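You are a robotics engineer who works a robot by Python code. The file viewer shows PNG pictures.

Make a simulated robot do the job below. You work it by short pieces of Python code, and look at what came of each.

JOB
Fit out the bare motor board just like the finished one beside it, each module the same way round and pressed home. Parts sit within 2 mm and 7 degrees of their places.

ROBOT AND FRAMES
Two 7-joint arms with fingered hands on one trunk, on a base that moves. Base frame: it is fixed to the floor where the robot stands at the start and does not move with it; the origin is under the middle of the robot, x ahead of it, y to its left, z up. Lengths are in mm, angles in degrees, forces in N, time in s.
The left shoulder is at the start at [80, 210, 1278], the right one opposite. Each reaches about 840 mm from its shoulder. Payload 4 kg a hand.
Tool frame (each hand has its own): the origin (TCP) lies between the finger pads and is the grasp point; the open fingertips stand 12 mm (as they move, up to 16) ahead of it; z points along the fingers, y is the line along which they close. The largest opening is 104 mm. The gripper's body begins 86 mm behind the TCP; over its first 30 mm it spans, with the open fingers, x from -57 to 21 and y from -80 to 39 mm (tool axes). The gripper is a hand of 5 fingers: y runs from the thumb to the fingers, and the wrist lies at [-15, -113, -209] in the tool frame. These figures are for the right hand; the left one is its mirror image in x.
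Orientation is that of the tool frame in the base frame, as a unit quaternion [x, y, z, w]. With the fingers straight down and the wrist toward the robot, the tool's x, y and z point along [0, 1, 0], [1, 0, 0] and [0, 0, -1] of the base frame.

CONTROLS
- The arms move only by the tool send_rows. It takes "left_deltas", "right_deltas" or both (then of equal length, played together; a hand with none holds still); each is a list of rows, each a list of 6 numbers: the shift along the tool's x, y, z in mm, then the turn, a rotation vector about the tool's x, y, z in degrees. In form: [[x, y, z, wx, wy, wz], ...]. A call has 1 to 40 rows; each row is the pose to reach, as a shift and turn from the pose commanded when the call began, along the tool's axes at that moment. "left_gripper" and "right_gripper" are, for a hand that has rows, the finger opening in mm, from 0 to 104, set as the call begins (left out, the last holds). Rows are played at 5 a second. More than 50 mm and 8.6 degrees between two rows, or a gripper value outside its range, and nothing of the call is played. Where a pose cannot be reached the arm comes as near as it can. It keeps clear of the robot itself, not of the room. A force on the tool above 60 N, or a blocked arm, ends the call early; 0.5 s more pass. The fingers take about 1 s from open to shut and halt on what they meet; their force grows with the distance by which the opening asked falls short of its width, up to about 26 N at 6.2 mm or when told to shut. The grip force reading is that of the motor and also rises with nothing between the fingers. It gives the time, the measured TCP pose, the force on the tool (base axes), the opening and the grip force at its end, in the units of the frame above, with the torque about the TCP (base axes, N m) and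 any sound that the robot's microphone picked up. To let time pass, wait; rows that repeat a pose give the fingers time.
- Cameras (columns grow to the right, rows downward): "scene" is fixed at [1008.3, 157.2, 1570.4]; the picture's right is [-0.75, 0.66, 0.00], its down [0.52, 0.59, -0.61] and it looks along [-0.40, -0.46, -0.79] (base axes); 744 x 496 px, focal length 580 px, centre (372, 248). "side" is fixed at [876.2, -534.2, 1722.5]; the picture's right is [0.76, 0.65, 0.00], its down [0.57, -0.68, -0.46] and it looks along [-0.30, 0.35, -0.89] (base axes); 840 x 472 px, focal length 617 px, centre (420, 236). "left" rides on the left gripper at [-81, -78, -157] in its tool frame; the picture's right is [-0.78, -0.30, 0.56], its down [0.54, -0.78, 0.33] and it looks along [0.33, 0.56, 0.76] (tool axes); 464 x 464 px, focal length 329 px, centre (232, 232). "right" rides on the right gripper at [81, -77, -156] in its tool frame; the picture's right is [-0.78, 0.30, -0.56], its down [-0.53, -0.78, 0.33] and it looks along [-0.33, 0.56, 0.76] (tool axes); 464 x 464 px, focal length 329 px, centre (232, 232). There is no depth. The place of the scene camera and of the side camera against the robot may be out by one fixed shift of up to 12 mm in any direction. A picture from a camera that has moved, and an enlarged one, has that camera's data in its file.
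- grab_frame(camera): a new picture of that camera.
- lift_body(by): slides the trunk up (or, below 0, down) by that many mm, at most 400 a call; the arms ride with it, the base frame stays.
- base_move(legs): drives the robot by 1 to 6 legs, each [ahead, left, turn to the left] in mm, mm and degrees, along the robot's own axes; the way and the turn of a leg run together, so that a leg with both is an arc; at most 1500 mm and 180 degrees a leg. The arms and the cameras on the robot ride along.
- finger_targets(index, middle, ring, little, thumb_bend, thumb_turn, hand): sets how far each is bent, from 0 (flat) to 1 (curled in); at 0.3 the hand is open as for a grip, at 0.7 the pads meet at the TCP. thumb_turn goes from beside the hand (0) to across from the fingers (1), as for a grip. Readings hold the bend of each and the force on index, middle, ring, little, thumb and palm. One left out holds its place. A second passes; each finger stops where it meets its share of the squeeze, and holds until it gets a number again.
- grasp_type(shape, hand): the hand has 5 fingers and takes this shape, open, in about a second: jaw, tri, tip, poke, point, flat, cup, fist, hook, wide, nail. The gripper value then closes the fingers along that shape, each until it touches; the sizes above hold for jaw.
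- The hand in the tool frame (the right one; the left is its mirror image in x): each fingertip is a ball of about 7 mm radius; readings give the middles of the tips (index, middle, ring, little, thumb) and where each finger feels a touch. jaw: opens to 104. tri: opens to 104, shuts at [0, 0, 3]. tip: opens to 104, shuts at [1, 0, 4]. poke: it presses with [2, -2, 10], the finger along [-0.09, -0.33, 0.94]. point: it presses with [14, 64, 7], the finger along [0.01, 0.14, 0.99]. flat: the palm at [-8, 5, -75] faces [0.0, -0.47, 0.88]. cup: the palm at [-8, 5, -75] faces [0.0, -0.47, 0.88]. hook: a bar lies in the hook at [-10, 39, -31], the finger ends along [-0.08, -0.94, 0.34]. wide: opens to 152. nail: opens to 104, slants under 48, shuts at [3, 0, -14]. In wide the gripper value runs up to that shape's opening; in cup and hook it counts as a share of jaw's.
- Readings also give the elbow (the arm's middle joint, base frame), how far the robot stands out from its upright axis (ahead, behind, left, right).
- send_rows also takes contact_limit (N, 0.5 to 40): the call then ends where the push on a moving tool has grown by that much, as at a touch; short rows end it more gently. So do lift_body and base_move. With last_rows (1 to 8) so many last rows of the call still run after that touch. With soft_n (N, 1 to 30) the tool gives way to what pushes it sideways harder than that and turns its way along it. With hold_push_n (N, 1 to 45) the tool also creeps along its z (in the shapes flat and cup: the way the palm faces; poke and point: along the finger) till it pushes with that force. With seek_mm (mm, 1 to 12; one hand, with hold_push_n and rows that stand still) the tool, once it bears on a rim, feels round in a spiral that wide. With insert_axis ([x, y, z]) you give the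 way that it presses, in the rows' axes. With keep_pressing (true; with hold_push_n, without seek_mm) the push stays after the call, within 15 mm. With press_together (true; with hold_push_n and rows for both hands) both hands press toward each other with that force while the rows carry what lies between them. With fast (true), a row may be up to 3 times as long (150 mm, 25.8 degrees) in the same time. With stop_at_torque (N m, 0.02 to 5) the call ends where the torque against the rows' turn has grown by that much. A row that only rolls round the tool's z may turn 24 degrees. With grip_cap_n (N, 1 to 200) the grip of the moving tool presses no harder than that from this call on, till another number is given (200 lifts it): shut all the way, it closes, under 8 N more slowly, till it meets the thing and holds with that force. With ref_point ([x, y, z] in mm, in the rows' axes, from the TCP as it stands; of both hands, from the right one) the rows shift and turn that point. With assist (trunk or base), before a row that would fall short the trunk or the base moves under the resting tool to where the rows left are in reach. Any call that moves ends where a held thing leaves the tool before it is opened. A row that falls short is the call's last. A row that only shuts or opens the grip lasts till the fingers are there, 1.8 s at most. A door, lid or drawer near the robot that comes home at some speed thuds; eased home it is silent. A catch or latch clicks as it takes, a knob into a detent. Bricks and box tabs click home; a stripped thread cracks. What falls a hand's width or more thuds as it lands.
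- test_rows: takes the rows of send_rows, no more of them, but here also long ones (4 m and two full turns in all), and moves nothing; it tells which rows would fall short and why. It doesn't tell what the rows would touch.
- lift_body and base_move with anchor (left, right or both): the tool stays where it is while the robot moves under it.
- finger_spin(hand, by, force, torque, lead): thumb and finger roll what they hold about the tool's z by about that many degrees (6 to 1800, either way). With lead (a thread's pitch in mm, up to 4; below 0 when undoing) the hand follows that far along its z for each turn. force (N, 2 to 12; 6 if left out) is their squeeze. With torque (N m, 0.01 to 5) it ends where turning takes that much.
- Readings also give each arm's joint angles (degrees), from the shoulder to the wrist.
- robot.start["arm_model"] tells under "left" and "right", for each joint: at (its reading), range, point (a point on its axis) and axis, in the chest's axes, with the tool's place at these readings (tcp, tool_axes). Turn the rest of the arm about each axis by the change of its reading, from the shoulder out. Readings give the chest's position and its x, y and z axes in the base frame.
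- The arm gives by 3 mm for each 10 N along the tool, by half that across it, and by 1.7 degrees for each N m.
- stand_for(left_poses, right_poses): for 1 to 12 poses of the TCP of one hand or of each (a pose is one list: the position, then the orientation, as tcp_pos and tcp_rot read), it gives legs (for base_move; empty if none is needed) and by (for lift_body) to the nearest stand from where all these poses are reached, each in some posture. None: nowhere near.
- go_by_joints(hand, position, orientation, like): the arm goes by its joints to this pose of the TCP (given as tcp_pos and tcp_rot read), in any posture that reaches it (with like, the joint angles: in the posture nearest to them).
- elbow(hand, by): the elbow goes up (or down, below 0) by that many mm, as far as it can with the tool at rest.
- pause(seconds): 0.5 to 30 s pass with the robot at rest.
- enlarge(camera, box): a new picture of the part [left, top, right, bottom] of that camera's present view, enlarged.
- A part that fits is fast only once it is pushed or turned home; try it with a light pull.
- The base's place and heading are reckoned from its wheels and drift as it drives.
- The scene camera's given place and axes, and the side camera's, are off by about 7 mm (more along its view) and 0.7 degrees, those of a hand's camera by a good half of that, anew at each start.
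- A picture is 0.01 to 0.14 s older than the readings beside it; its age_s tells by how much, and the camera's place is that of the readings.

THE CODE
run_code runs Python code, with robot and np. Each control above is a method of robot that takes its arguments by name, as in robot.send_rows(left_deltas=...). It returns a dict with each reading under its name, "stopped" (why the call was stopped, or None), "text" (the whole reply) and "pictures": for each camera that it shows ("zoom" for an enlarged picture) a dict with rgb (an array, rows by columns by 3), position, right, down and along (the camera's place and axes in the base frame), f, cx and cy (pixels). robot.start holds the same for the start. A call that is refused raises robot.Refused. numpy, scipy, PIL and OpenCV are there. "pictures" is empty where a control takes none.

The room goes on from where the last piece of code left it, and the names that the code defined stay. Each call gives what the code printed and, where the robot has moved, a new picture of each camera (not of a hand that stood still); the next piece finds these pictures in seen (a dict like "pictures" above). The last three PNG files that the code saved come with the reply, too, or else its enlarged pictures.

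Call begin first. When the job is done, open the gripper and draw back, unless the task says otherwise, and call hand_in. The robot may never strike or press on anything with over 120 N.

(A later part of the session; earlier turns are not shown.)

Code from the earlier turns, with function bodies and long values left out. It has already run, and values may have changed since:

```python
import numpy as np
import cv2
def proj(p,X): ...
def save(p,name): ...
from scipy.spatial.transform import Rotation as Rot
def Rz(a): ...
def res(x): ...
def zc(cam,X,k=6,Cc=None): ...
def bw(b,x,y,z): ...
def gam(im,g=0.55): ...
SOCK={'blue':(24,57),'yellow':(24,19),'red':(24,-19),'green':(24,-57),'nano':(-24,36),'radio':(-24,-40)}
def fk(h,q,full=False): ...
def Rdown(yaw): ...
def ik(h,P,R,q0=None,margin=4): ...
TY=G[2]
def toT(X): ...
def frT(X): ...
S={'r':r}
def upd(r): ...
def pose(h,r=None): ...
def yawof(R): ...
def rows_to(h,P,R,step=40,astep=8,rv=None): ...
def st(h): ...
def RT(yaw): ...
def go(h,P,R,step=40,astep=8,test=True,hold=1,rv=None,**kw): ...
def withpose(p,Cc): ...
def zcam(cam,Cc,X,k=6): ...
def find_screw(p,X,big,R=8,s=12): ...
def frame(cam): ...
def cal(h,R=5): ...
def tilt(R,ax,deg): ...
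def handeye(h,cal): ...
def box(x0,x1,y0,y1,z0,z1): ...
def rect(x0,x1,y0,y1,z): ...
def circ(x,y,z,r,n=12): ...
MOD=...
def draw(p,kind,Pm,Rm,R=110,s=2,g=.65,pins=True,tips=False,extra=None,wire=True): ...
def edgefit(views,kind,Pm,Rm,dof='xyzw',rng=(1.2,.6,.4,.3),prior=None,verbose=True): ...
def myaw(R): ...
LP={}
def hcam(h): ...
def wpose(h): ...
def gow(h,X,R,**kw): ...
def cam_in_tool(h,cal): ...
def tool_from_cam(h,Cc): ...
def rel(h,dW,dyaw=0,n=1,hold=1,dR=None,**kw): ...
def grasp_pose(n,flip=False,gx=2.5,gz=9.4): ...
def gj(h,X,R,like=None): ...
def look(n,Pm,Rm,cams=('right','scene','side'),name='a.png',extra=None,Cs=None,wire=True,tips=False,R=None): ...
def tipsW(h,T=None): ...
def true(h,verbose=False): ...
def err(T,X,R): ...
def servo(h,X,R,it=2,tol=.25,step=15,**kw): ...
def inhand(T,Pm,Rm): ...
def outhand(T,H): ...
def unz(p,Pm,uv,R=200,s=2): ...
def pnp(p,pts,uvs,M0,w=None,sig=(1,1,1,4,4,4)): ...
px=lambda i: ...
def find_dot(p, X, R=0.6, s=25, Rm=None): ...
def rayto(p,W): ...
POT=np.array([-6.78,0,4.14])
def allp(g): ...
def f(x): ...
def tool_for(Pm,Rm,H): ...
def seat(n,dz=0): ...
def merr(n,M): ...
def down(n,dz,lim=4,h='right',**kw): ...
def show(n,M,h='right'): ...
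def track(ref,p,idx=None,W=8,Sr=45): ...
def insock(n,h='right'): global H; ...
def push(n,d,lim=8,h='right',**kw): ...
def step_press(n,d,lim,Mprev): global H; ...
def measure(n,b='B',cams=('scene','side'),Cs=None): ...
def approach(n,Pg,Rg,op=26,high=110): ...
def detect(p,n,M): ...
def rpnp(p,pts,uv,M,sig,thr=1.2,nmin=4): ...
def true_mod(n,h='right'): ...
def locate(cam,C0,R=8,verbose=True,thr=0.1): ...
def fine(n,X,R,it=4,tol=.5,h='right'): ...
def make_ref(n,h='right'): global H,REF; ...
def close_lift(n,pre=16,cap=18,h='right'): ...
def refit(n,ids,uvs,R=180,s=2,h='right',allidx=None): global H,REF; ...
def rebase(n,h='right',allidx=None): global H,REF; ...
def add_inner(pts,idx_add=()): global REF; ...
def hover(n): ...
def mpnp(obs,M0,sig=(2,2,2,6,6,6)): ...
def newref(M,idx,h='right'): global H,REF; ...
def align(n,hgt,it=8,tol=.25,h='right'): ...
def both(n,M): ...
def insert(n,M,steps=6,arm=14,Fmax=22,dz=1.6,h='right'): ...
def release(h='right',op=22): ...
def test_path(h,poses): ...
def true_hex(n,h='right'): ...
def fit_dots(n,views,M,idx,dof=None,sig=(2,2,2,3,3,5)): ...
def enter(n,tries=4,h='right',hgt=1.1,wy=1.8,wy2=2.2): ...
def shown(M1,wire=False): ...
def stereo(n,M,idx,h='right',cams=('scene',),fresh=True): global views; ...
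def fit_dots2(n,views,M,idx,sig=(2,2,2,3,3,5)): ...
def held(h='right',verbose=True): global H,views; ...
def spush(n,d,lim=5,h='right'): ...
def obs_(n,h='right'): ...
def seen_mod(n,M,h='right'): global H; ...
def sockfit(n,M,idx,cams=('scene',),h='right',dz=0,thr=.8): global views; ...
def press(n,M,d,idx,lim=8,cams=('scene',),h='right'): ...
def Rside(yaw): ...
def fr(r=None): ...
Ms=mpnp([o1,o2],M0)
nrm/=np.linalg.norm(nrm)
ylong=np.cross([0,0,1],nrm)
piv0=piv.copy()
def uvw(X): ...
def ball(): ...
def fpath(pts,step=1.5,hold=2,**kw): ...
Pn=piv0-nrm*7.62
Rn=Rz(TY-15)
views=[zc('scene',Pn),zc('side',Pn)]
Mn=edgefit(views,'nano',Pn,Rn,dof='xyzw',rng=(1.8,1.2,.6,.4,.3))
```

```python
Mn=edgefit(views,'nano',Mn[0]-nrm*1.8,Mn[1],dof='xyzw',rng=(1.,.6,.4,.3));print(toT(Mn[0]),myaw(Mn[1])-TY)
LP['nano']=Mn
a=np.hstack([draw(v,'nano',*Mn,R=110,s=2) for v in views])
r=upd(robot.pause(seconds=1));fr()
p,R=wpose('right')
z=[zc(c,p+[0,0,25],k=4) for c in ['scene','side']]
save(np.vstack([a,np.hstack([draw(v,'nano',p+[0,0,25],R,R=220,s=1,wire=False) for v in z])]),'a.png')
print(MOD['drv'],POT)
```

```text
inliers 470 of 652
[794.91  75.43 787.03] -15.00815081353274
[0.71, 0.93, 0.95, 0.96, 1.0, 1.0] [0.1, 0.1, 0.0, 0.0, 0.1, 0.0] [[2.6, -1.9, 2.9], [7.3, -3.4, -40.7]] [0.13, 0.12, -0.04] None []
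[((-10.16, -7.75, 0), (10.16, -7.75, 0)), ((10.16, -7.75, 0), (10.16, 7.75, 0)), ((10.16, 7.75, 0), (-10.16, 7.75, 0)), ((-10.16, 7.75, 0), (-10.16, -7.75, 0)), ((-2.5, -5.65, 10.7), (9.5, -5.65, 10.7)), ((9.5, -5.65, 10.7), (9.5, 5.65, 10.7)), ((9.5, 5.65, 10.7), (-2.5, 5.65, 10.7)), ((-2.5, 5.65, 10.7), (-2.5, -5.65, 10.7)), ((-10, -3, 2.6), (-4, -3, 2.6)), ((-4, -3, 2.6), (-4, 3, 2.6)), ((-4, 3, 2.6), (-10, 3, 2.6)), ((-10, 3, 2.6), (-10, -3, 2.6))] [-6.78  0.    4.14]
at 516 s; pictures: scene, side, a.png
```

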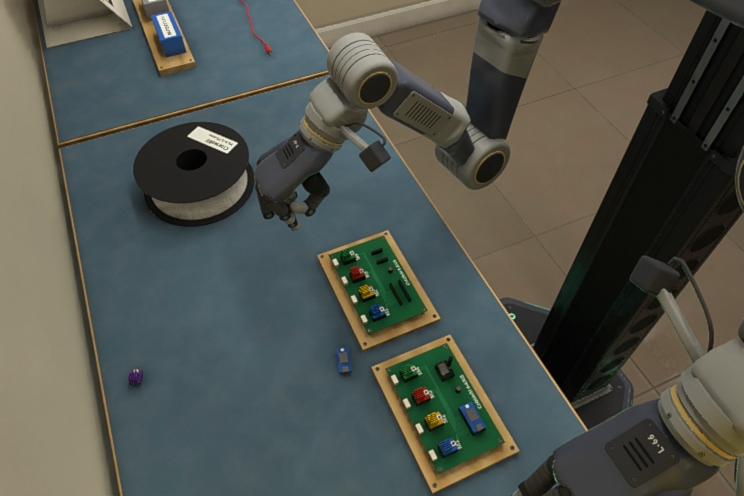

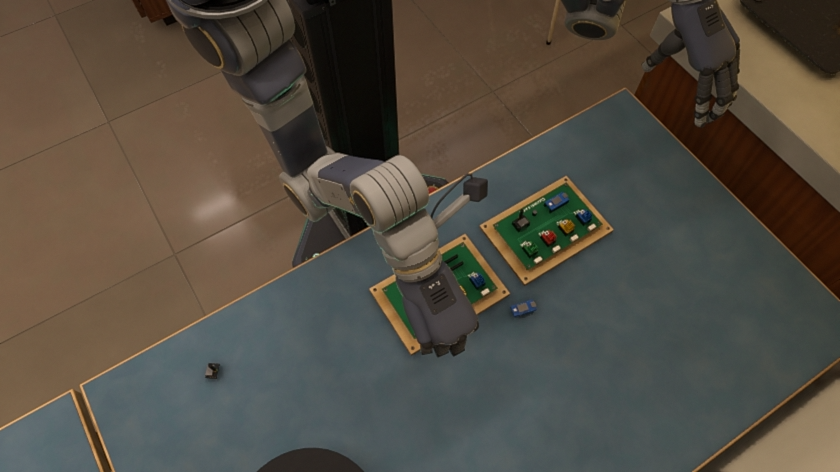

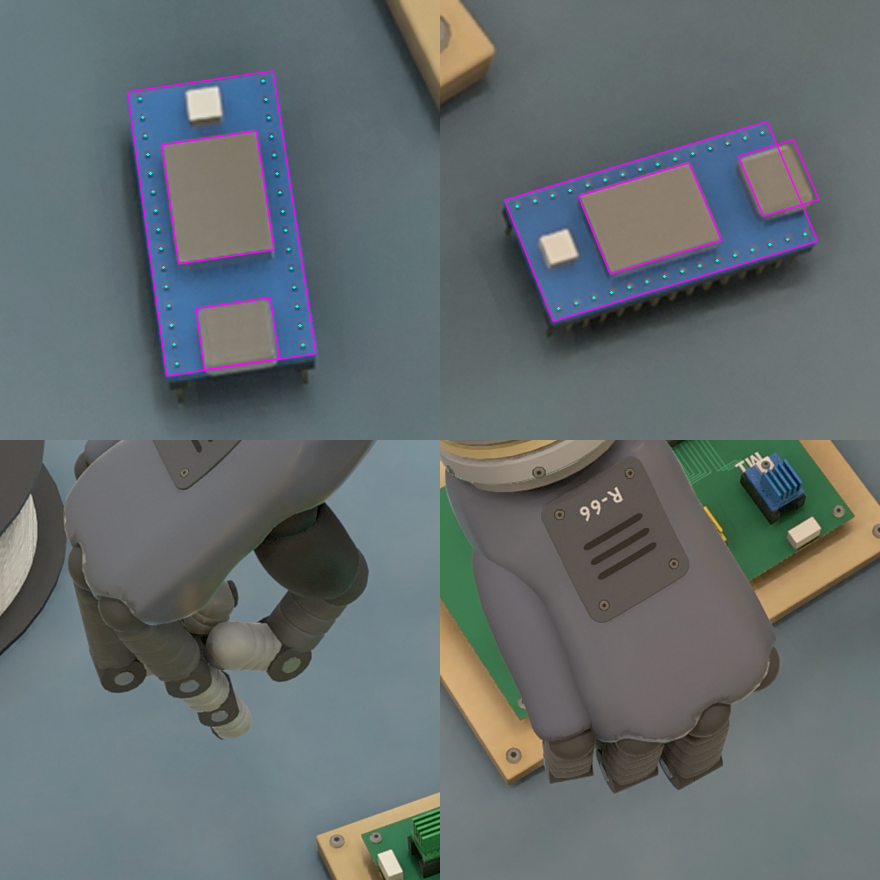

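```python
fax=np.array([-0.09,-0.33,0.94]);fax/=np.linalg.norm(fax)
ax=np.cross(fax,[0,0,1]);Qp=Rot.from_rotvec(ax/np.linalg.norm(ax)*np.arccos(fax[2])).as_matrix()
Rp=RT(0)@Qp;print(Rp@fax)
def toolforball(B,R): return np.asarray(B)-R@np.array(S['r']['right_fingertips'][0])
Bt=bw('B',24+2.5,57,820+8.3)
gow('right',toolforball(Bt+[0,0,60],Rp),Rp,grip_cap_n=200);st('right')
gow('right',toolforball(Bt+[0,0,8],Rp),Rp);st('right');fr()
T=servo('right',toolforball(Bt+[0,0,5],Rp),Rp,it=1)
print(toT(tipsW('right',T)[0]-Bt))
V=look('blue',*seat('blue',-.3),extra=tipsW('right',T),Cs={'right':S['right_cam']})
```

```text
[ 0.  0. -1.]
right T [725.27  26.84 892.5 ] yaw -0.9 z [ 33.22   9.3  -93.86] F [0.4, 0.8, -0.9] w 0.1 0.0 q [-36.0, -13.5, -9.9, 124.8, -38.6, -67.0, 47.4] elb [ 357.29 -196.27  920.2 ] chest z 1207.8
right T [724.04  28.44 840.5 ] yaw -0.8 z [ 32.83   8.4  -94.08] F [-0.5, -0.4, -0.2] w 0.1 0.0 q [-35.4, -17.3, -9.7, 117.0, -42.3, -57.9, 54.4] elb [ 337.35 -204.89  927.5 ] chest z 1209.0
[0.71, 0.93, 0.95, 0.96, 1.0, 1.0] [0.1, 0.1, 0.1, 0.1, 0.0, 0.0] [[2.6, -1.9, 2.9], [6.0, -2.8, -40.8]] [-0.5, -0.4, -0.2] None []
  err T [ 0.59  0.22 -1.99] [ 0.34 -0.16 -0.16] screws 6
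  err T [-0.45 -0.59 -0.62] [-0.09 -0.01 -0.18] screws 6
[0.44 0.59 5.63]
at 519 s; pictures: scene, right, side, a.png
```

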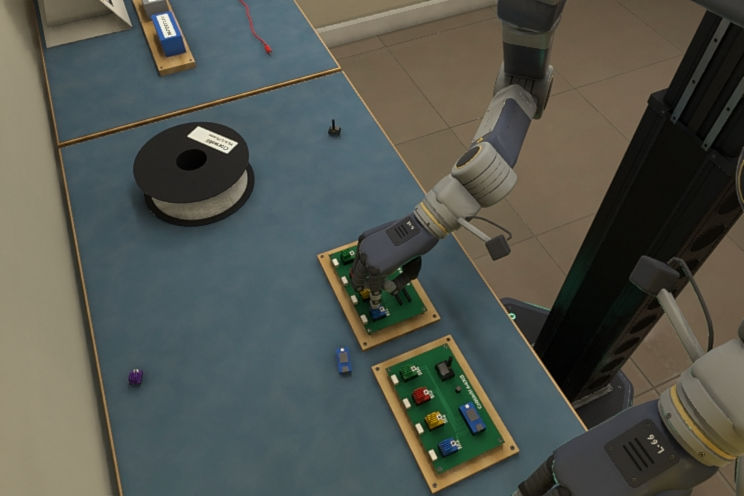

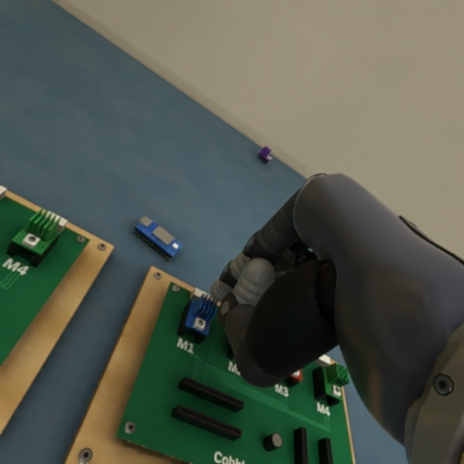

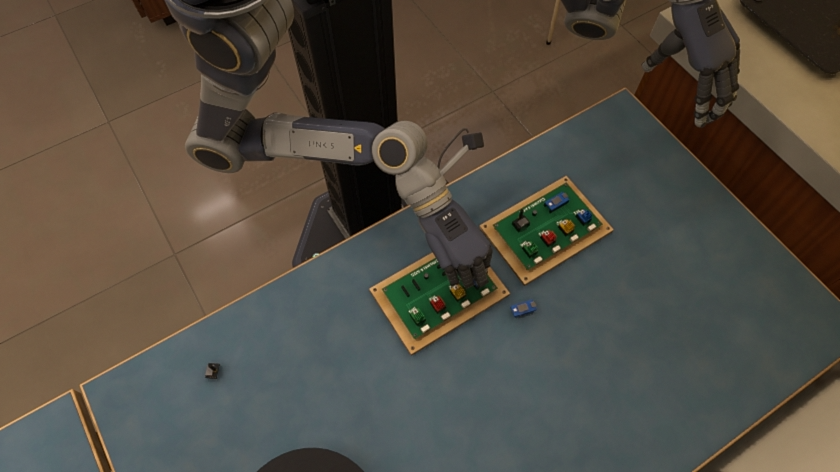

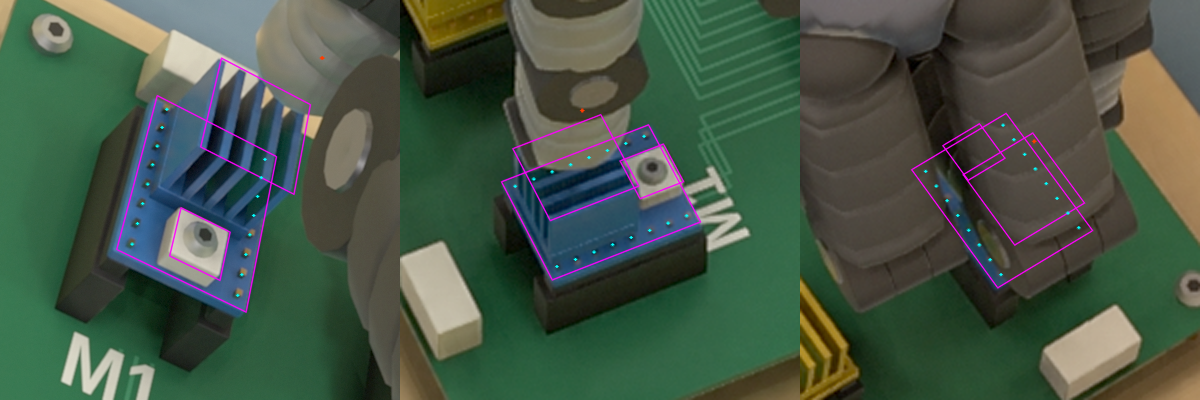

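```python
def plog(tag=''):
    r=S['r'];p,R=wpose('right');t=np.array(r['right_fingertips'][0])
    print(tag,'F',toT(r.get('right_mean force',r['right_force'])),'ff',r['right_finger forces'][0],'tip',t,'ball',toT(p+R@t-Bt),'tcp',toT(p-Bt),'bend',r['right_bend'][0],[l for l in r['text'].split('\n') if 'sound' in l or 'click' in l])
    return toT(r.get('right_mean force',r['right_force'])),t
plog('start');t0=np.array(S['r']['right_fingertips'][0])
rel('right',[0,0,-7],n=10,hold=2,contact_limit=1.5);plog('touch')
for i in range(8):
    rel('right',[0,0,-1.0],n=2,hold=3,contact_limit=6);F,t=plog(i)
    if F[2]>14 or np.linalg.norm(t-t0)>3.5 or np.linalg.norm(F[:2])>5: break
V=look('blue',*seat('blue',-.3),extra=tipsW('right'),cams=('right','scene'))
```

```text
start F [ 0.29 -0.13 -0.18] ff 0.0 tip [ 2.6 -1.9  2.9] ball [0.6  1.2  6.49] tcp [ 1.47 -1.69  9.6 ] bend 0.71 []
touch F [-0.05 -0.01  0.1 ] ff 0.1 tip [ 2.6 -1.9  2.9] ball [-0.25  1.57 -0.71] tcp [ 0.62 -1.32  2.4 ] bend 0.71 []
0 F [-0.3   0.13  0.43] ff 1.1 tip [3.3 0.5 2.6] ball [ 3.    1.7  -0.57] tcp [ 1.72 -1.82  1.4 ] bend 0.71 []
1 F [-0.48  0.16  1.87] ff 1.9 tip [1.9 1.3 2.8] ball [ 2.4  -0.77 -1.63] tcp [ 0.28 -2.9   0.4 ] bend 0.71 []
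2 F [ 0.73 -0.18  3.29] ff 3.5 tip [1.7 0.1 3.2] ball [ 1.54 -0.66 -1.02] tcp [ 0.41 -2.65  1.8 ] bend 0.71 []
3 F [-0.22 -0.18  4.  ] ff 4.4 tip [1.7 0.1 3.2] ball [ 2.05 -0.6  -1.41] tcp [ 0.92 -2.59  1.4 ] bend 0.71 []
4 F [-0.43  0.19  5.96] ff 5.8 tip [2.1 0.7 2.7] ball [ 3.38 -0.92 -2.11] tcp [ 1.85 -3.24  0.  ] bend 0.7 []
5 F [-0.12 -0.18  6.4 ] ff 6.2 tip [2.1 0.7 2.7] ball [ 3.89 -0.86 -2.11] tcp [ 2.36 -3.19  0.  ] bend 0.71 []
6 F [0.43 0.49 7.43] ff 7.7 tip [ 2.9 -0.8  3.2] ball [ 2.6   0.42 -2.19] tcp [ 2.33 -2.78  0.8 ] bend 0.71 []
7 F [-0.68 -0.07  9.43] ff 9.3 tip [1.6 0.7 2.9] ball [ 2.51 -0.01 -3.03] tcp [ 0.9  -1.86 -0.7 ] bend 0.71 []
at 532 s; pictures: scene, right, side, a.png
```

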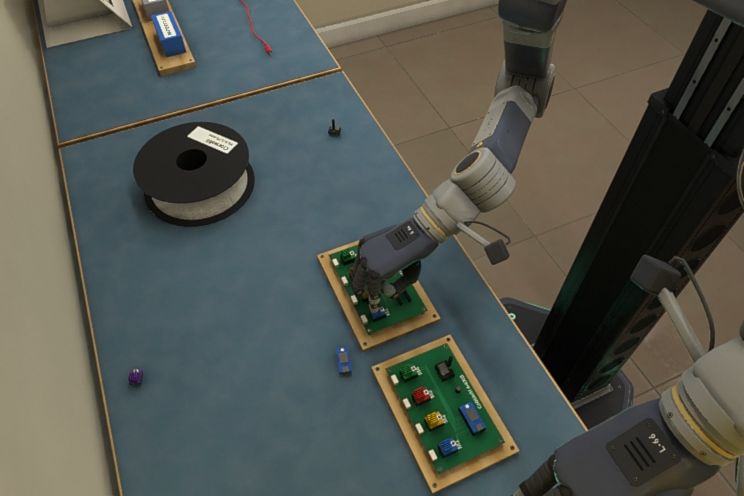

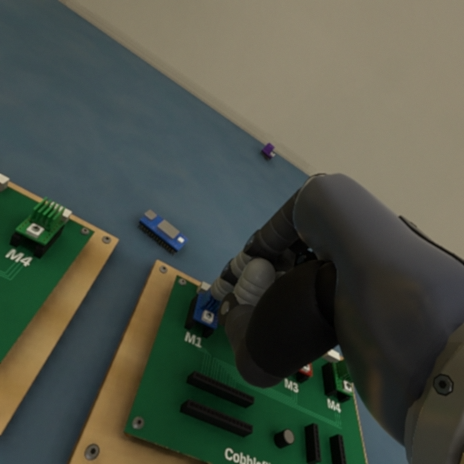

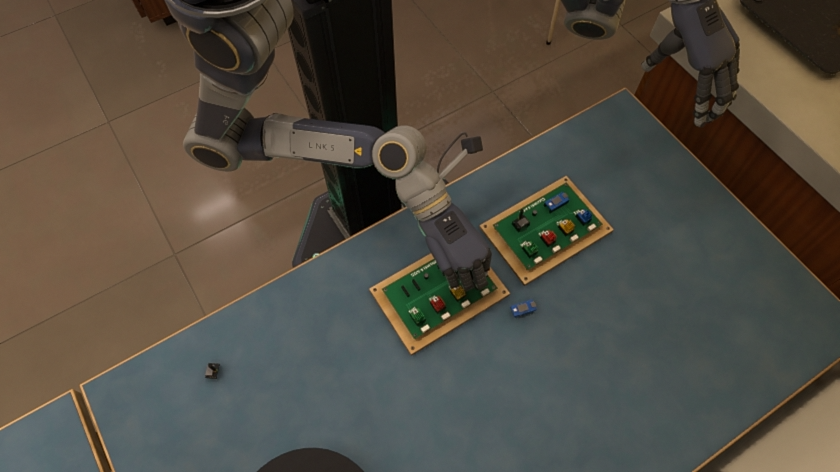

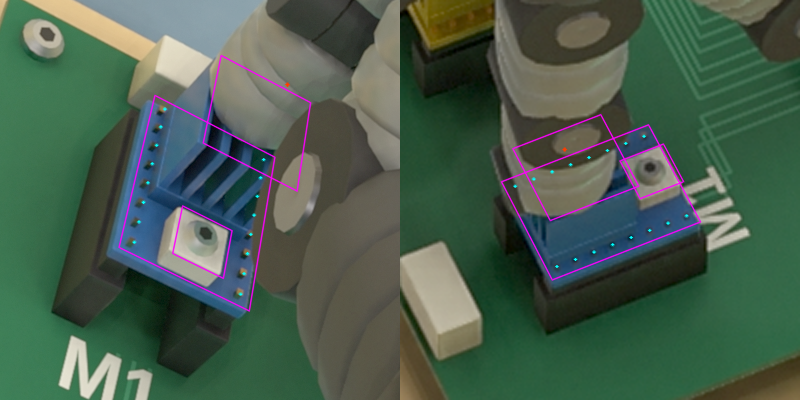

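```python
for i in range(8):
    rel('right',[0,0,-1.5],n=2,hold=3,contact_limit=6);F,t=plog(i)
    if F[2]>21 or np.linalg.norm(t-t0)>5 or np.linalg.norm(F[:2])>4: break
T=true('right');print(toT(tipsW('right',T)[0]-Bt))
V=look('blue',*seat('blue',-.3),extra=tipsW('right',T),cams=('right','scene'),Cs={'right':S['right_cam']})
for i in range(6):
    rel('right',[0,0,4],n=3,hold=2);F,t=plog('up')
    if F[2]<1: break
```

```text
0 F [-1.47 -0.23 10.85] ff 10.8 tip [1.6 0.7 2.9] ball [ 2.7   0.05 -3.23] tcp [ 1.09 -1.8  -0.9 ] bend 0.71 []
1 F [-1.02 -1.06 12.16] ff 11.5 tip [1.7 2.1 3. ] ball [ 5.03 -0.29 -4.24] tcp [ 2.06 -2.23 -2.3 ] bend 0.71 []
2 F [ 0.41 -1.76 15.95] ff 16.1 tip [ 1.6 -0.3  2.9] ball [ 2.91  0.44 -4.56] tcp [ 2.23 -1.45 -1.9 ] bend 0.71 []
3 F [-0.03 -1.69 17.54] ff 17.6 tip [ 1.6 -0.3  2.9] ball [ 4.1   0.7  -4.25] tcp [ 3.41 -1.19 -1.6 ] bend 0.71 []
4 F [-1.43 -2.   19.31] ff 19.1 tip [1.9 1.4 3.2] ball [ 4.27  0.84 -3.01] tcp [ 1.89 -1.35 -0.7 ] bend 0.71 []
5 F [ 2.08 -1.63 21.14] ff 22.8 tip [ 3.1 -2.1  2. ] ball [ 4.42  1.4  -3.78] tcp [ 5.74 -1.93 -1.5 ] bend 0.72 []
[ 2.78  1.45 -4.04]
up F [ 5.94 -2.2  15.91] ff 18.1 tip [ 3.8 -2.8  1.5] ball [ 3.17  0.98 -2.6 ] tcp [ 5.34 -2.99 -0.6 ] bend 0.72 []
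up F [6.19 0.06 8.29] ff 15.0 tip [ 2.6 -2.6  1.7] ball [ 2.31  1.02 -2.62] tcp [ 4.22 -1.77 -0.4 ] bend 0.72 []
up F [3.51 0.93 3.96] ff 5.2 tip [2.1 0.7 2.8] ball [ 4.72 -0.39 -1.49] tcp [ 3.16 -2.73  0.7 ] bend 0.71 []
up F [ 5.36 -0.14  0.15] ff 7.0 tip [ 3.9 -2.3  1.4] ball [ 2.39 -0.16 -0.14] tcp [ 4.14 -4.2   1.6 ] bend 0.72 []
at 546 s; pictures: scene, side, a.png
```

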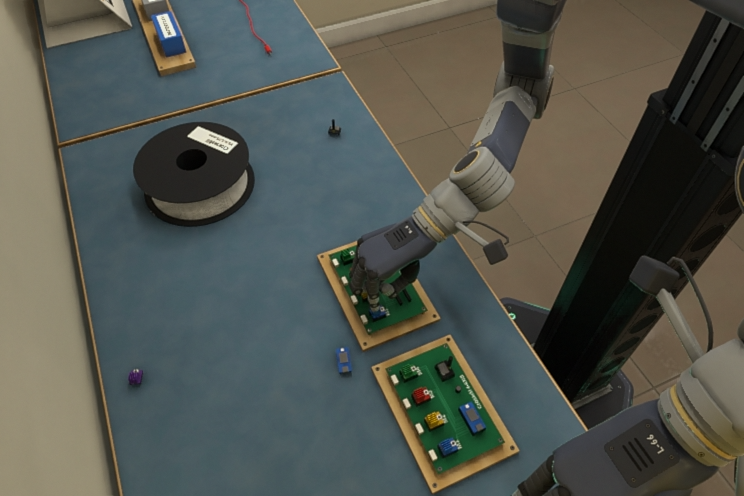

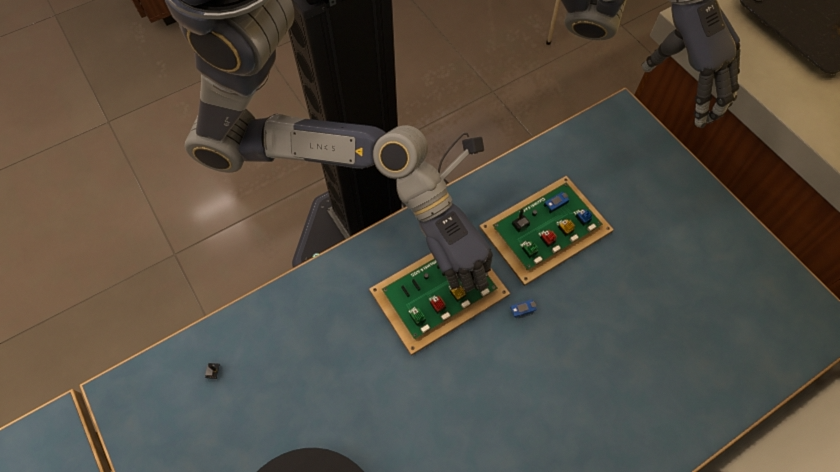

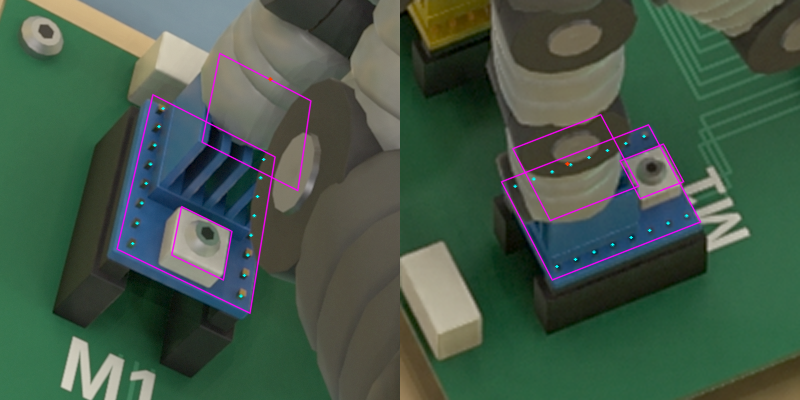

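```python
r=upd(robot.pause(seconds=1));plog('pause');print(r.get('right_touch'),r['right_finger forces'],r['right_wrist_torque'])
T=true('right');print(toT(tipsW('right',T)[0]-Bt))
Mb=seat('blue',-.3)
views=[zcam('right',S['right_cam'],Mb[0]),zc('scene',Mb[0]+[0,0,10])]
save(np.hstack([draw(views[0],'drv',*Mb,R=200,s=2,wire=False,g=.55),draw(views[1],'drv',Mb[0]+[0,0,10],Mb[1],R=100,s=4,wire=False,g=.55)]),'a.png')
```

```text
pause F [ 5.86 -0.38  0.68] ff 6.5 tip [ 3.9 -2.3  1.4] ball [ 2.22 -0.31 -0.04] tcp [ 3.98 -4.36  1.7 ] bend 0.72 []
[[-2.2, -1.2, 8.8], None, None, None, None] [6.5, 0.0, 0.0, 0.1, 0.0, 0.1] [-0.04, -0.04, 0.03]
[ 1.98  0.84 -0.54]
at 547 s; pictures: scene, side, a.png
```

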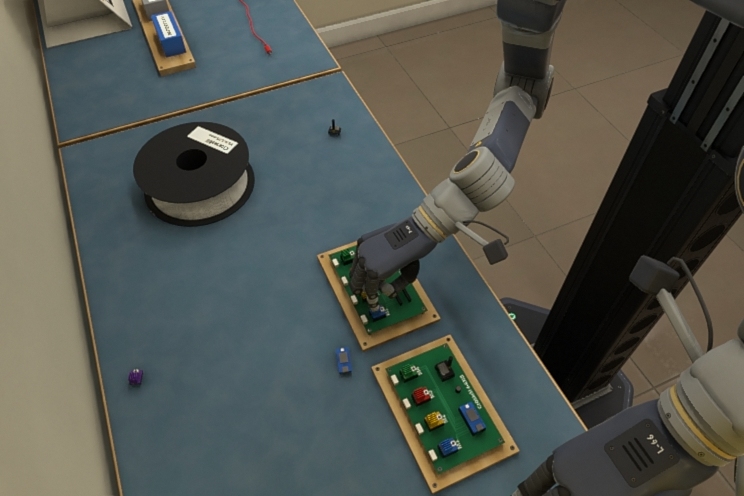

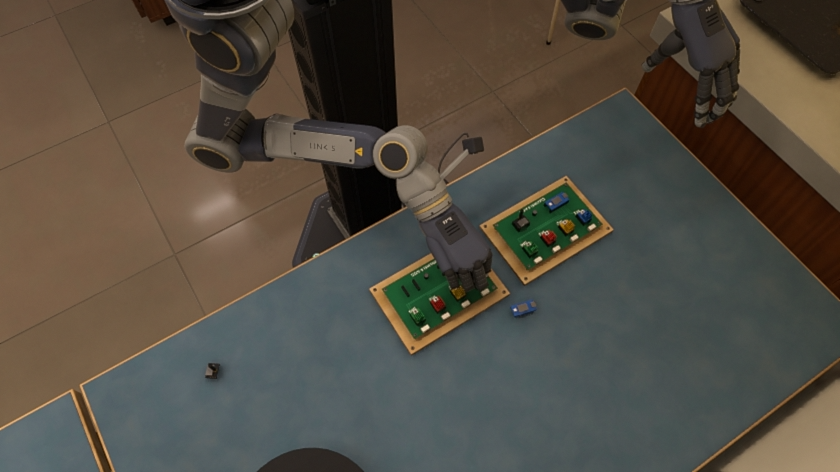

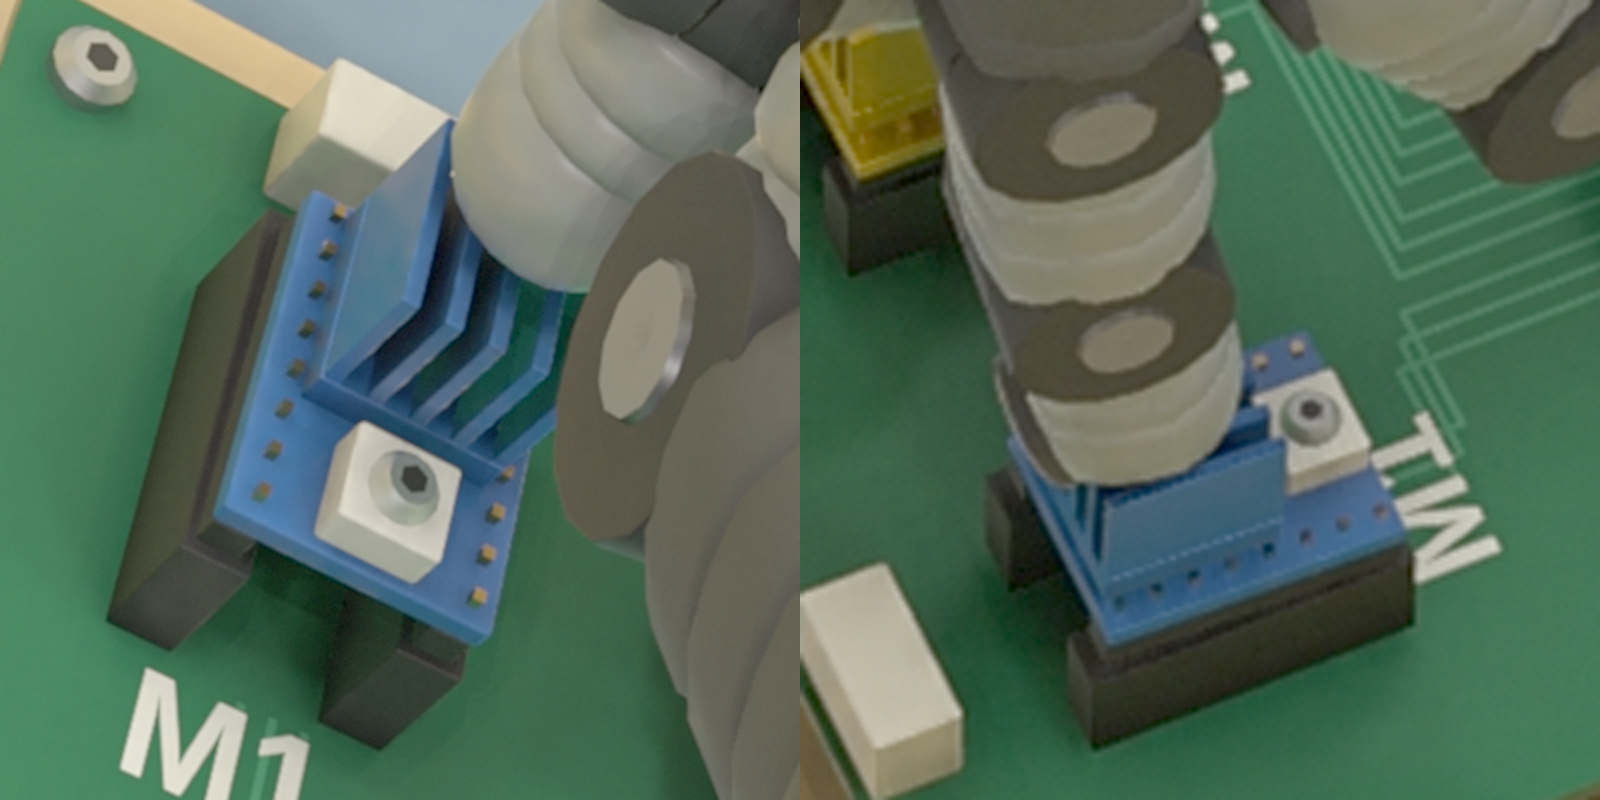

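```python
for i in range(5):
    F=toT(S['r'].get('right_mean force',S['r']['right_force']))
    if np.linalg.norm(F)<1.0: break
    d=np.array([np.clip(F[0]*.25,-1.5,1.5),np.clip(F[1]*.2,-1,1),0.6])
    rel('right',frT(d),n=2,hold=3);plog(str(d))
rel('right',[0,0,3],n=3,hold=3,contact_limit=3);plog('up')
T=true('right');print(toT(tipsW('right',T)[0]-Bt))
views=[zcam('right',S['right_cam'],Mb[0]),zc('scene',Mb[0]+[0,0,10])]
save(np.hstack([draw(views[0],'drv',*Mb,R=200,s=2,wire=True,g=.55),draw(views[1],'drv',Mb[0]+[0,0,10],Mb[1],R=100,s=4,wire=False,g=.55)]),'a.png')
```

```text
[ 1.46 -0.08  0.6 ] F [ 5.83 -0.04 -0.45] ff 6.3 tip [ 3.5 -3.   1. ] ball [1.62 1.   0.89] tcp [ 4.17 -2.62  2.5 ] bend 0.72 []
[ 1.46 -0.01  0.6 ] F [ 4.86 -0.33 -0.05] ff 5.4 tip [ 3.5 -3.   1. ] ball [ 2.81  0.85 -0.51] tcp [ 5.37 -2.77  1.1 ] bend 0.73 []
[ 1.21 -0.07  0.6 ] F [ 4.16 -0.79 -1.11] ff 4.1 tip [ 2.6 -5.4  1. ] ball [ 2.84 -0.24 -0.99] tcp [ 7.64 -3.01  1.5 ] bend 0.73 []
[ 1.04 -0.16  0.6 ] F [-0.02  0.14  0.33] ff 0.0 tip [ 3.5 -2.   2.2] ball [5.41 3.01 0.39] tcp [ 6.61 -0.71  2.8 ] bend 0.71 []
up F [ 0.35 -0.13 -0.14] ff 0.1 tip [ 3.5 -2.   2.2] ball [5.28 2.03 4.3 ] tcp [ 6.5  -1.69  6.7 ] bend 0.71 []
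[5.17 1.95 3.72]
at 553 s; pictures: scene, right, side, a.png
```

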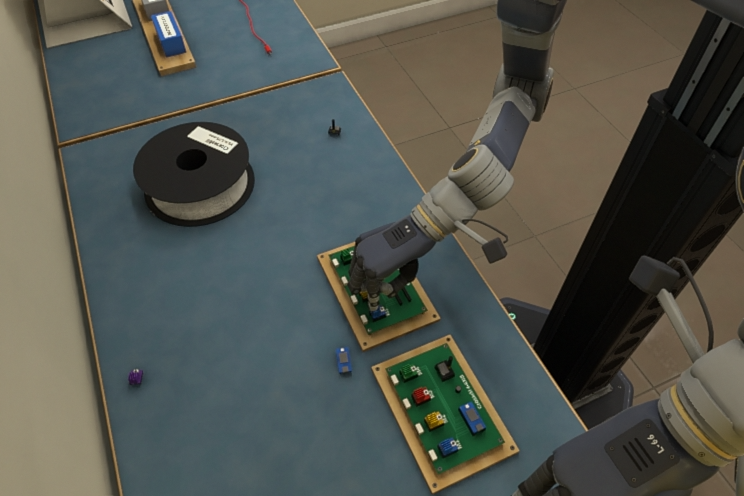

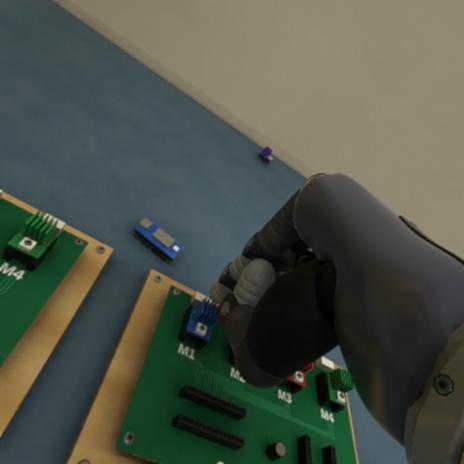

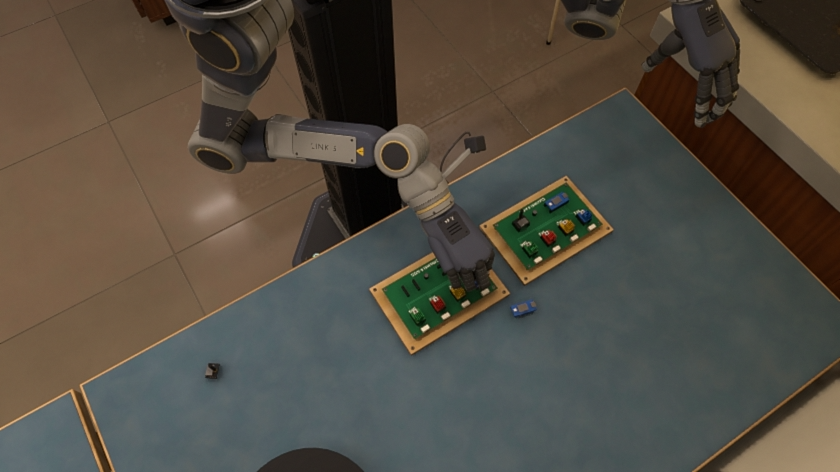

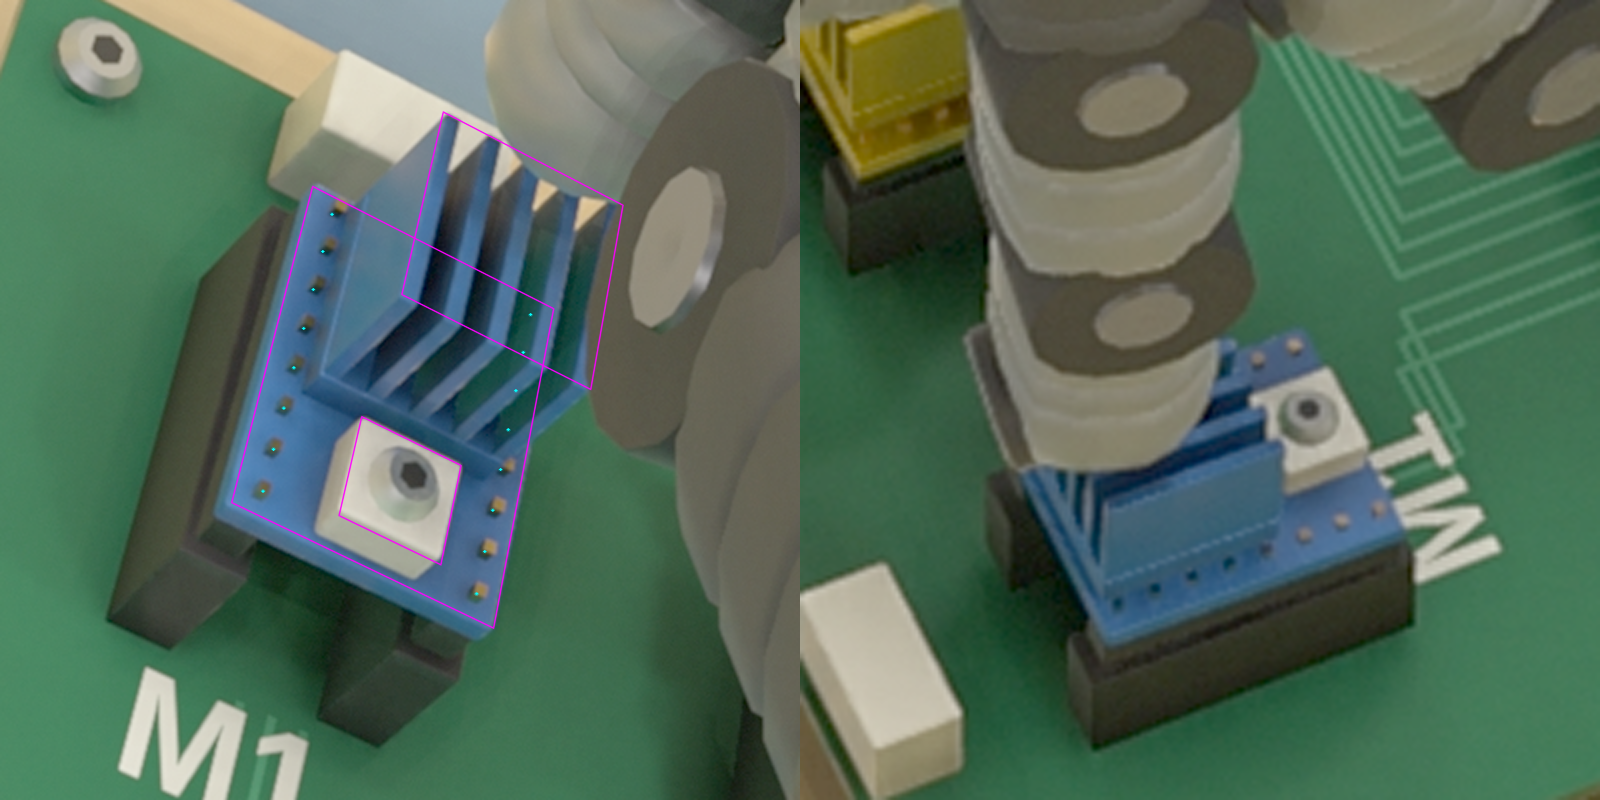

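```python
rel('right',[0,0,25],n=2)
Bt=bw('B',-3,50,797+7.5)
gow('right',toolforball(Bt+[0,0,45],Rp),Rp)
gow('right',toolforball(Bt+[0,0,10],Rp),Rp,contact_limit=3)
T=servo('right',toolforball(Bt+[0,0,3.5],Rp),Rp,it=1,contact_limit=3)
def snap(): 
    p=zc('scene',Bt+[0,0,5]);c=proj(p,Bt).astype(int);return gam(p['rgb'],.55)[c[1]-110:c[1]+50,c[0]-60:c[0]+60].copy()
ims=[snap()];plog('start')
for i in range(9):
    rel('right',[0,0,-.9],n=2,hold=3,contact_limit=5);F,t=plog(i);ims.append(snap())
    if F[2]>5: break
def strip(ims,s=2):
    out=[]
    for im in ims:
        im=cv2.resize(im,None,fx=s,fy=s,interpolation=cv2.INTER_CUBIC).copy();cv2.line(im,(60*s,0),(60*s,400),(255,0,255),1);out.append(im)
    while len(out)%5: out.append(out[0]*0)
    return np.vstack([np.hstack(out[i:i+5]) for i in range(0,len(out),5)])
save(strip(ims),'a.png')
```

```text
err T [-0.43 -0.3  -6.69] [-0.06 -0.02 -0.14] screws 9
  err T [ 0.05 -0.09  0.08] [-0.06 -0.03 -0.19] screws 9
start F [-0.25 -0.05  0.11] ff 0.0 tip [ 3.5 -2.   2.2] ball [-0.13  1.08  4.59] tcp [ 1.08 -2.64  7.  ] bend 0.71 []
0 F [-0.23  0.1  -0.47] ff 0.1 tip [ 3.5 -2.   2.2] ball [1.02 1.44 4.5 ] tcp [ 2.23 -2.28  6.9 ] bend 0.71 []
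1 F [ 0.1  -0.07  0.  ] ff 0.1 tip [ 3.5 -2.   2.2] ball [0.9  0.14 2.39] tcp [ 2.11 -3.58  4.8 ] bend 0.71 []
2 F [-0.02  0.02 -0.03] ff 0.0 tip [ 3.5 -2.   2.2] ball [1.36 1.02 3.3 ] tcp [ 2.57 -2.7   5.7 ] bend 0.71 []
3 F [-0.18 -0.26  0.36] ff 0.0 tip [ 3.5 -2.   2.2] ball [-0.02  0.07  1.5 ] tcp [ 1.19 -3.65  3.9 ] bend 0.71 []
4 F [ 0.12  0.23 -0.33] ff 0.0 tip [ 3.5 -2.   2.2] ball [ 0.51 -0.29  1.1 ] tcp [ 1.72 -4.01  3.5 ] bend 0.71 []
5 F [ 0.43 -0.43  0.08] ff 0.1 tip [ 3.5 -2.   2.2] ball [-1.39  1.11  1.2 ] tcp [-0.18 -2.61  3.6 ] bend 0.71 []
6 F [-0.02  0.14  0.69] ff 0.3 tip [ 3.5 -2.   2.2] ball [-1.53  0.54 -0.2 ] tcp [-0.32 -3.18  2.2 ] bend 0.71 []
7 F [-0.92  0.2   2.22] ff 2.3 tip [ 1.6 -1.1  4. ] ball [ 0.66 -3.18 -2.27] tcp [ 0.4  -5.16  1.7 ] bend 0.71 []
8 F [-0.7   0.14  4.73] ff 4.2 tip [2.3 2.3 3.5] ball [ 3.76 -2.76 -0.4 ] tcp [ 0.46 -5.35  1.9 ] bend 0.7 []
at 569 s; pictures: scene, right, side, a.png
```

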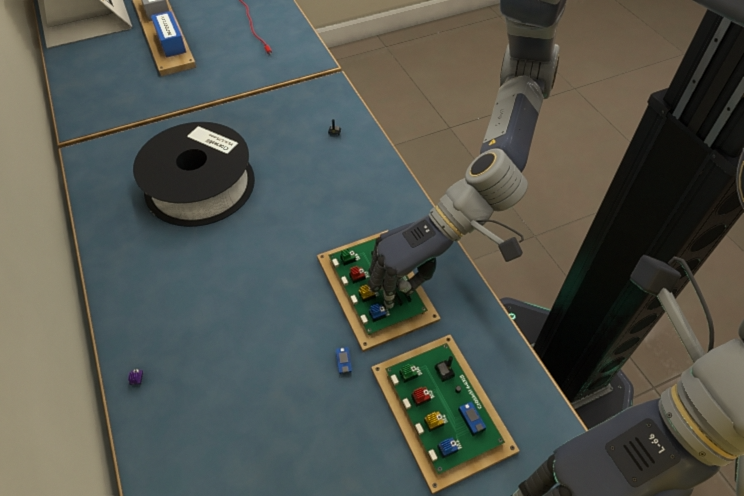

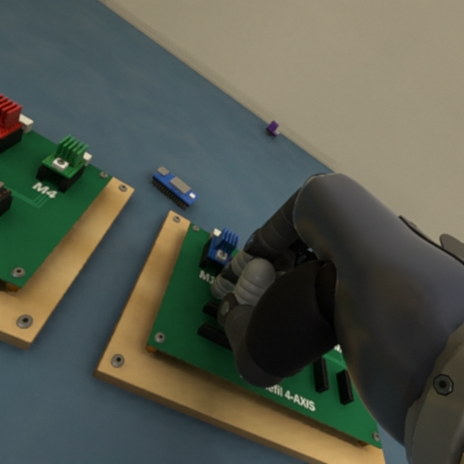

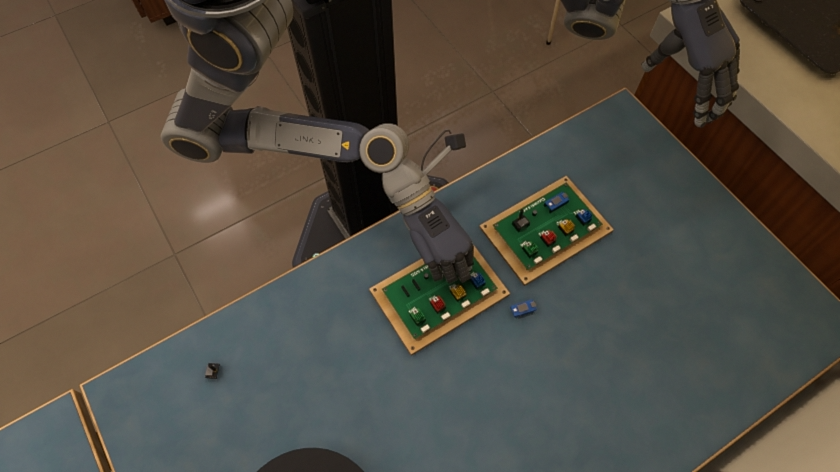

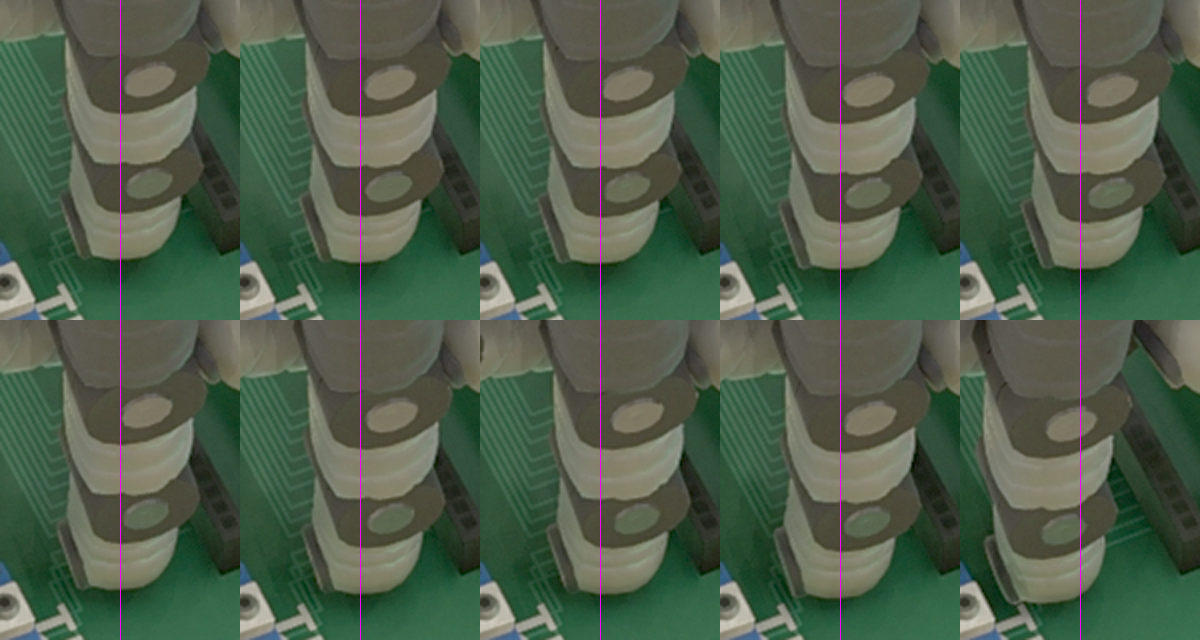

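```python
ims2=[snap()]
T=true('right');p,R=wpose('right');print('true tcp',toT(T[0]-Bt),'read',toT(p-Bt),'rot diff',toT(np.degrees(Rot.from_matrix(T[1]@R.T).as_rotvec())),'vs Rp',toT(np.degrees(Rot.from_matrix(T[1]@Rp.T).as_rotvec())),S['right_n']);print(S['r'].get('right_touch'))
for k in range(3):
    r=upd(robot.pause(seconds=.5));plog('pause');ims2.append(snap());T=true('right');print('true tcp',toT(T[0]-Bt),toT(np.degrees(Rot.from_matrix(T[1]@Rp.T).as_rotvec())),r.get('right_touch'),r['right_joint angles'])
for k in range(3):
    rel('right',[0,0,1.2],n=2,hold=3);plog('up');ims2.append(snap());T=true('right');print('true tcp',toT(T[0]-Bt),toT(np.degrees(Rot.from_matrix(T[1]@Rp.T).as_rotvec())),S['r'].get('right_touch'),S['r']['right_joint angles'])
save(strip(ims[-3:]+ims2),'a.png')
```

```text
true tcp [ 0.41 -3.81  1.45] read [ 0.46 -5.35  1.9 ] rot diff [-0.04  0.12  0.05] vs Rp [ 0.13 -0.2   0.19] 9
[[0.7, 3.3, 10.2], None, None, None, None]
pause F [-0.31  0.52  4.6 ] ff 4.3 tip [2.3 2.3 3.5] ball [ 3.82 -2.64 -0.5 ] tcp [ 0.53 -5.22  1.8 ] bend 0.7 []
true tcp [ 0.37 -3.66  1.31] [ 0.14 -0.19  0.21] [[1.3, 4.8, 11.1], None, None, None, None] [-37.3, -24.7, -10.7, 114.5, -50.2, -52.2, 65.4]
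pause F [ 0.34 -0.04  4.71] ff 4.7 tip [1.9 1.9 2.8] ball [ 3.76 -1.46  1.29] tcp [ 1.06 -3.59  3.1 ] bend 0.71 []
true tcp [ 1.1  -3.77  1.66] [ 0.15 -0.26  0.18] [[0.7, 4.0, 10.2], None, None, None, None] [-37.2, -24.6, -10.6, 114.5, -50.2, -52.1, 65.4]
pause F [-0.16 -0.13  4.5 ] ff 5.1 tip [1.9 1.9 2.8] ball [ 3.51 -1.33  1.19] tcp [ 0.81 -3.46  3.  ] bend 0.71 []
true tcp [ 0.84 -3.72  1.63] [ 0.13 -0.25  0.17] [[0.9, 3.6, 10.8], None, None, None, None] [-37.3, -24.6, -10.7, 114.5, -50.3, -52.2, 65.4]
up F [ 0.88 -0.63  3.  ] ff 3.5 tip [ 3.1 -2.9  1.4] ball [-1.24 -0.01  1.3 ] tcp [ 1.07 -3.27  3.3 ] bend 0.73 []
true tcp [ 1.09 -3.52  1.92] [ 0.09 -0.16  0.12] [[1.7, -2.4, 8.6], None, None, None, None] [-37.2, -24.5, -10.7, 114.5, -50.2, -52.4, 65.3]
up F [-0.3  -0.16  0.63] ff 0.5 tip [ 2.8 -3.4  1.3] ball [-2.55  0.59  0.71] tcp [ 0.27 -2.37  2.8 ] bend 0.72 []
true tcp [ 0.74 -2.76  1.59] [0.08 0.01 0.18] [[1.6, -5.1, 7.8], None, None, None, None] [-37.3, -24.3, -10.8, 114.5, -50.0, -52.6, 65.1]
up F [0.17 0.01 0.12] ff 0.1 tip [ 1.8 -0.9  2.4] ball [ 1.86 -2.02 -0.19] tcp [ 1.94 -4.05  2.2 ] bend 0.71 []
true tcp [ 0.25 -3.51  2.66] [0.08 0.01 0.17] None [-37.2, -24.5, -10.8, 114.8, -49.9, -52.7, 65.0]
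at 575 s; pictures: scene, side, a.png
```

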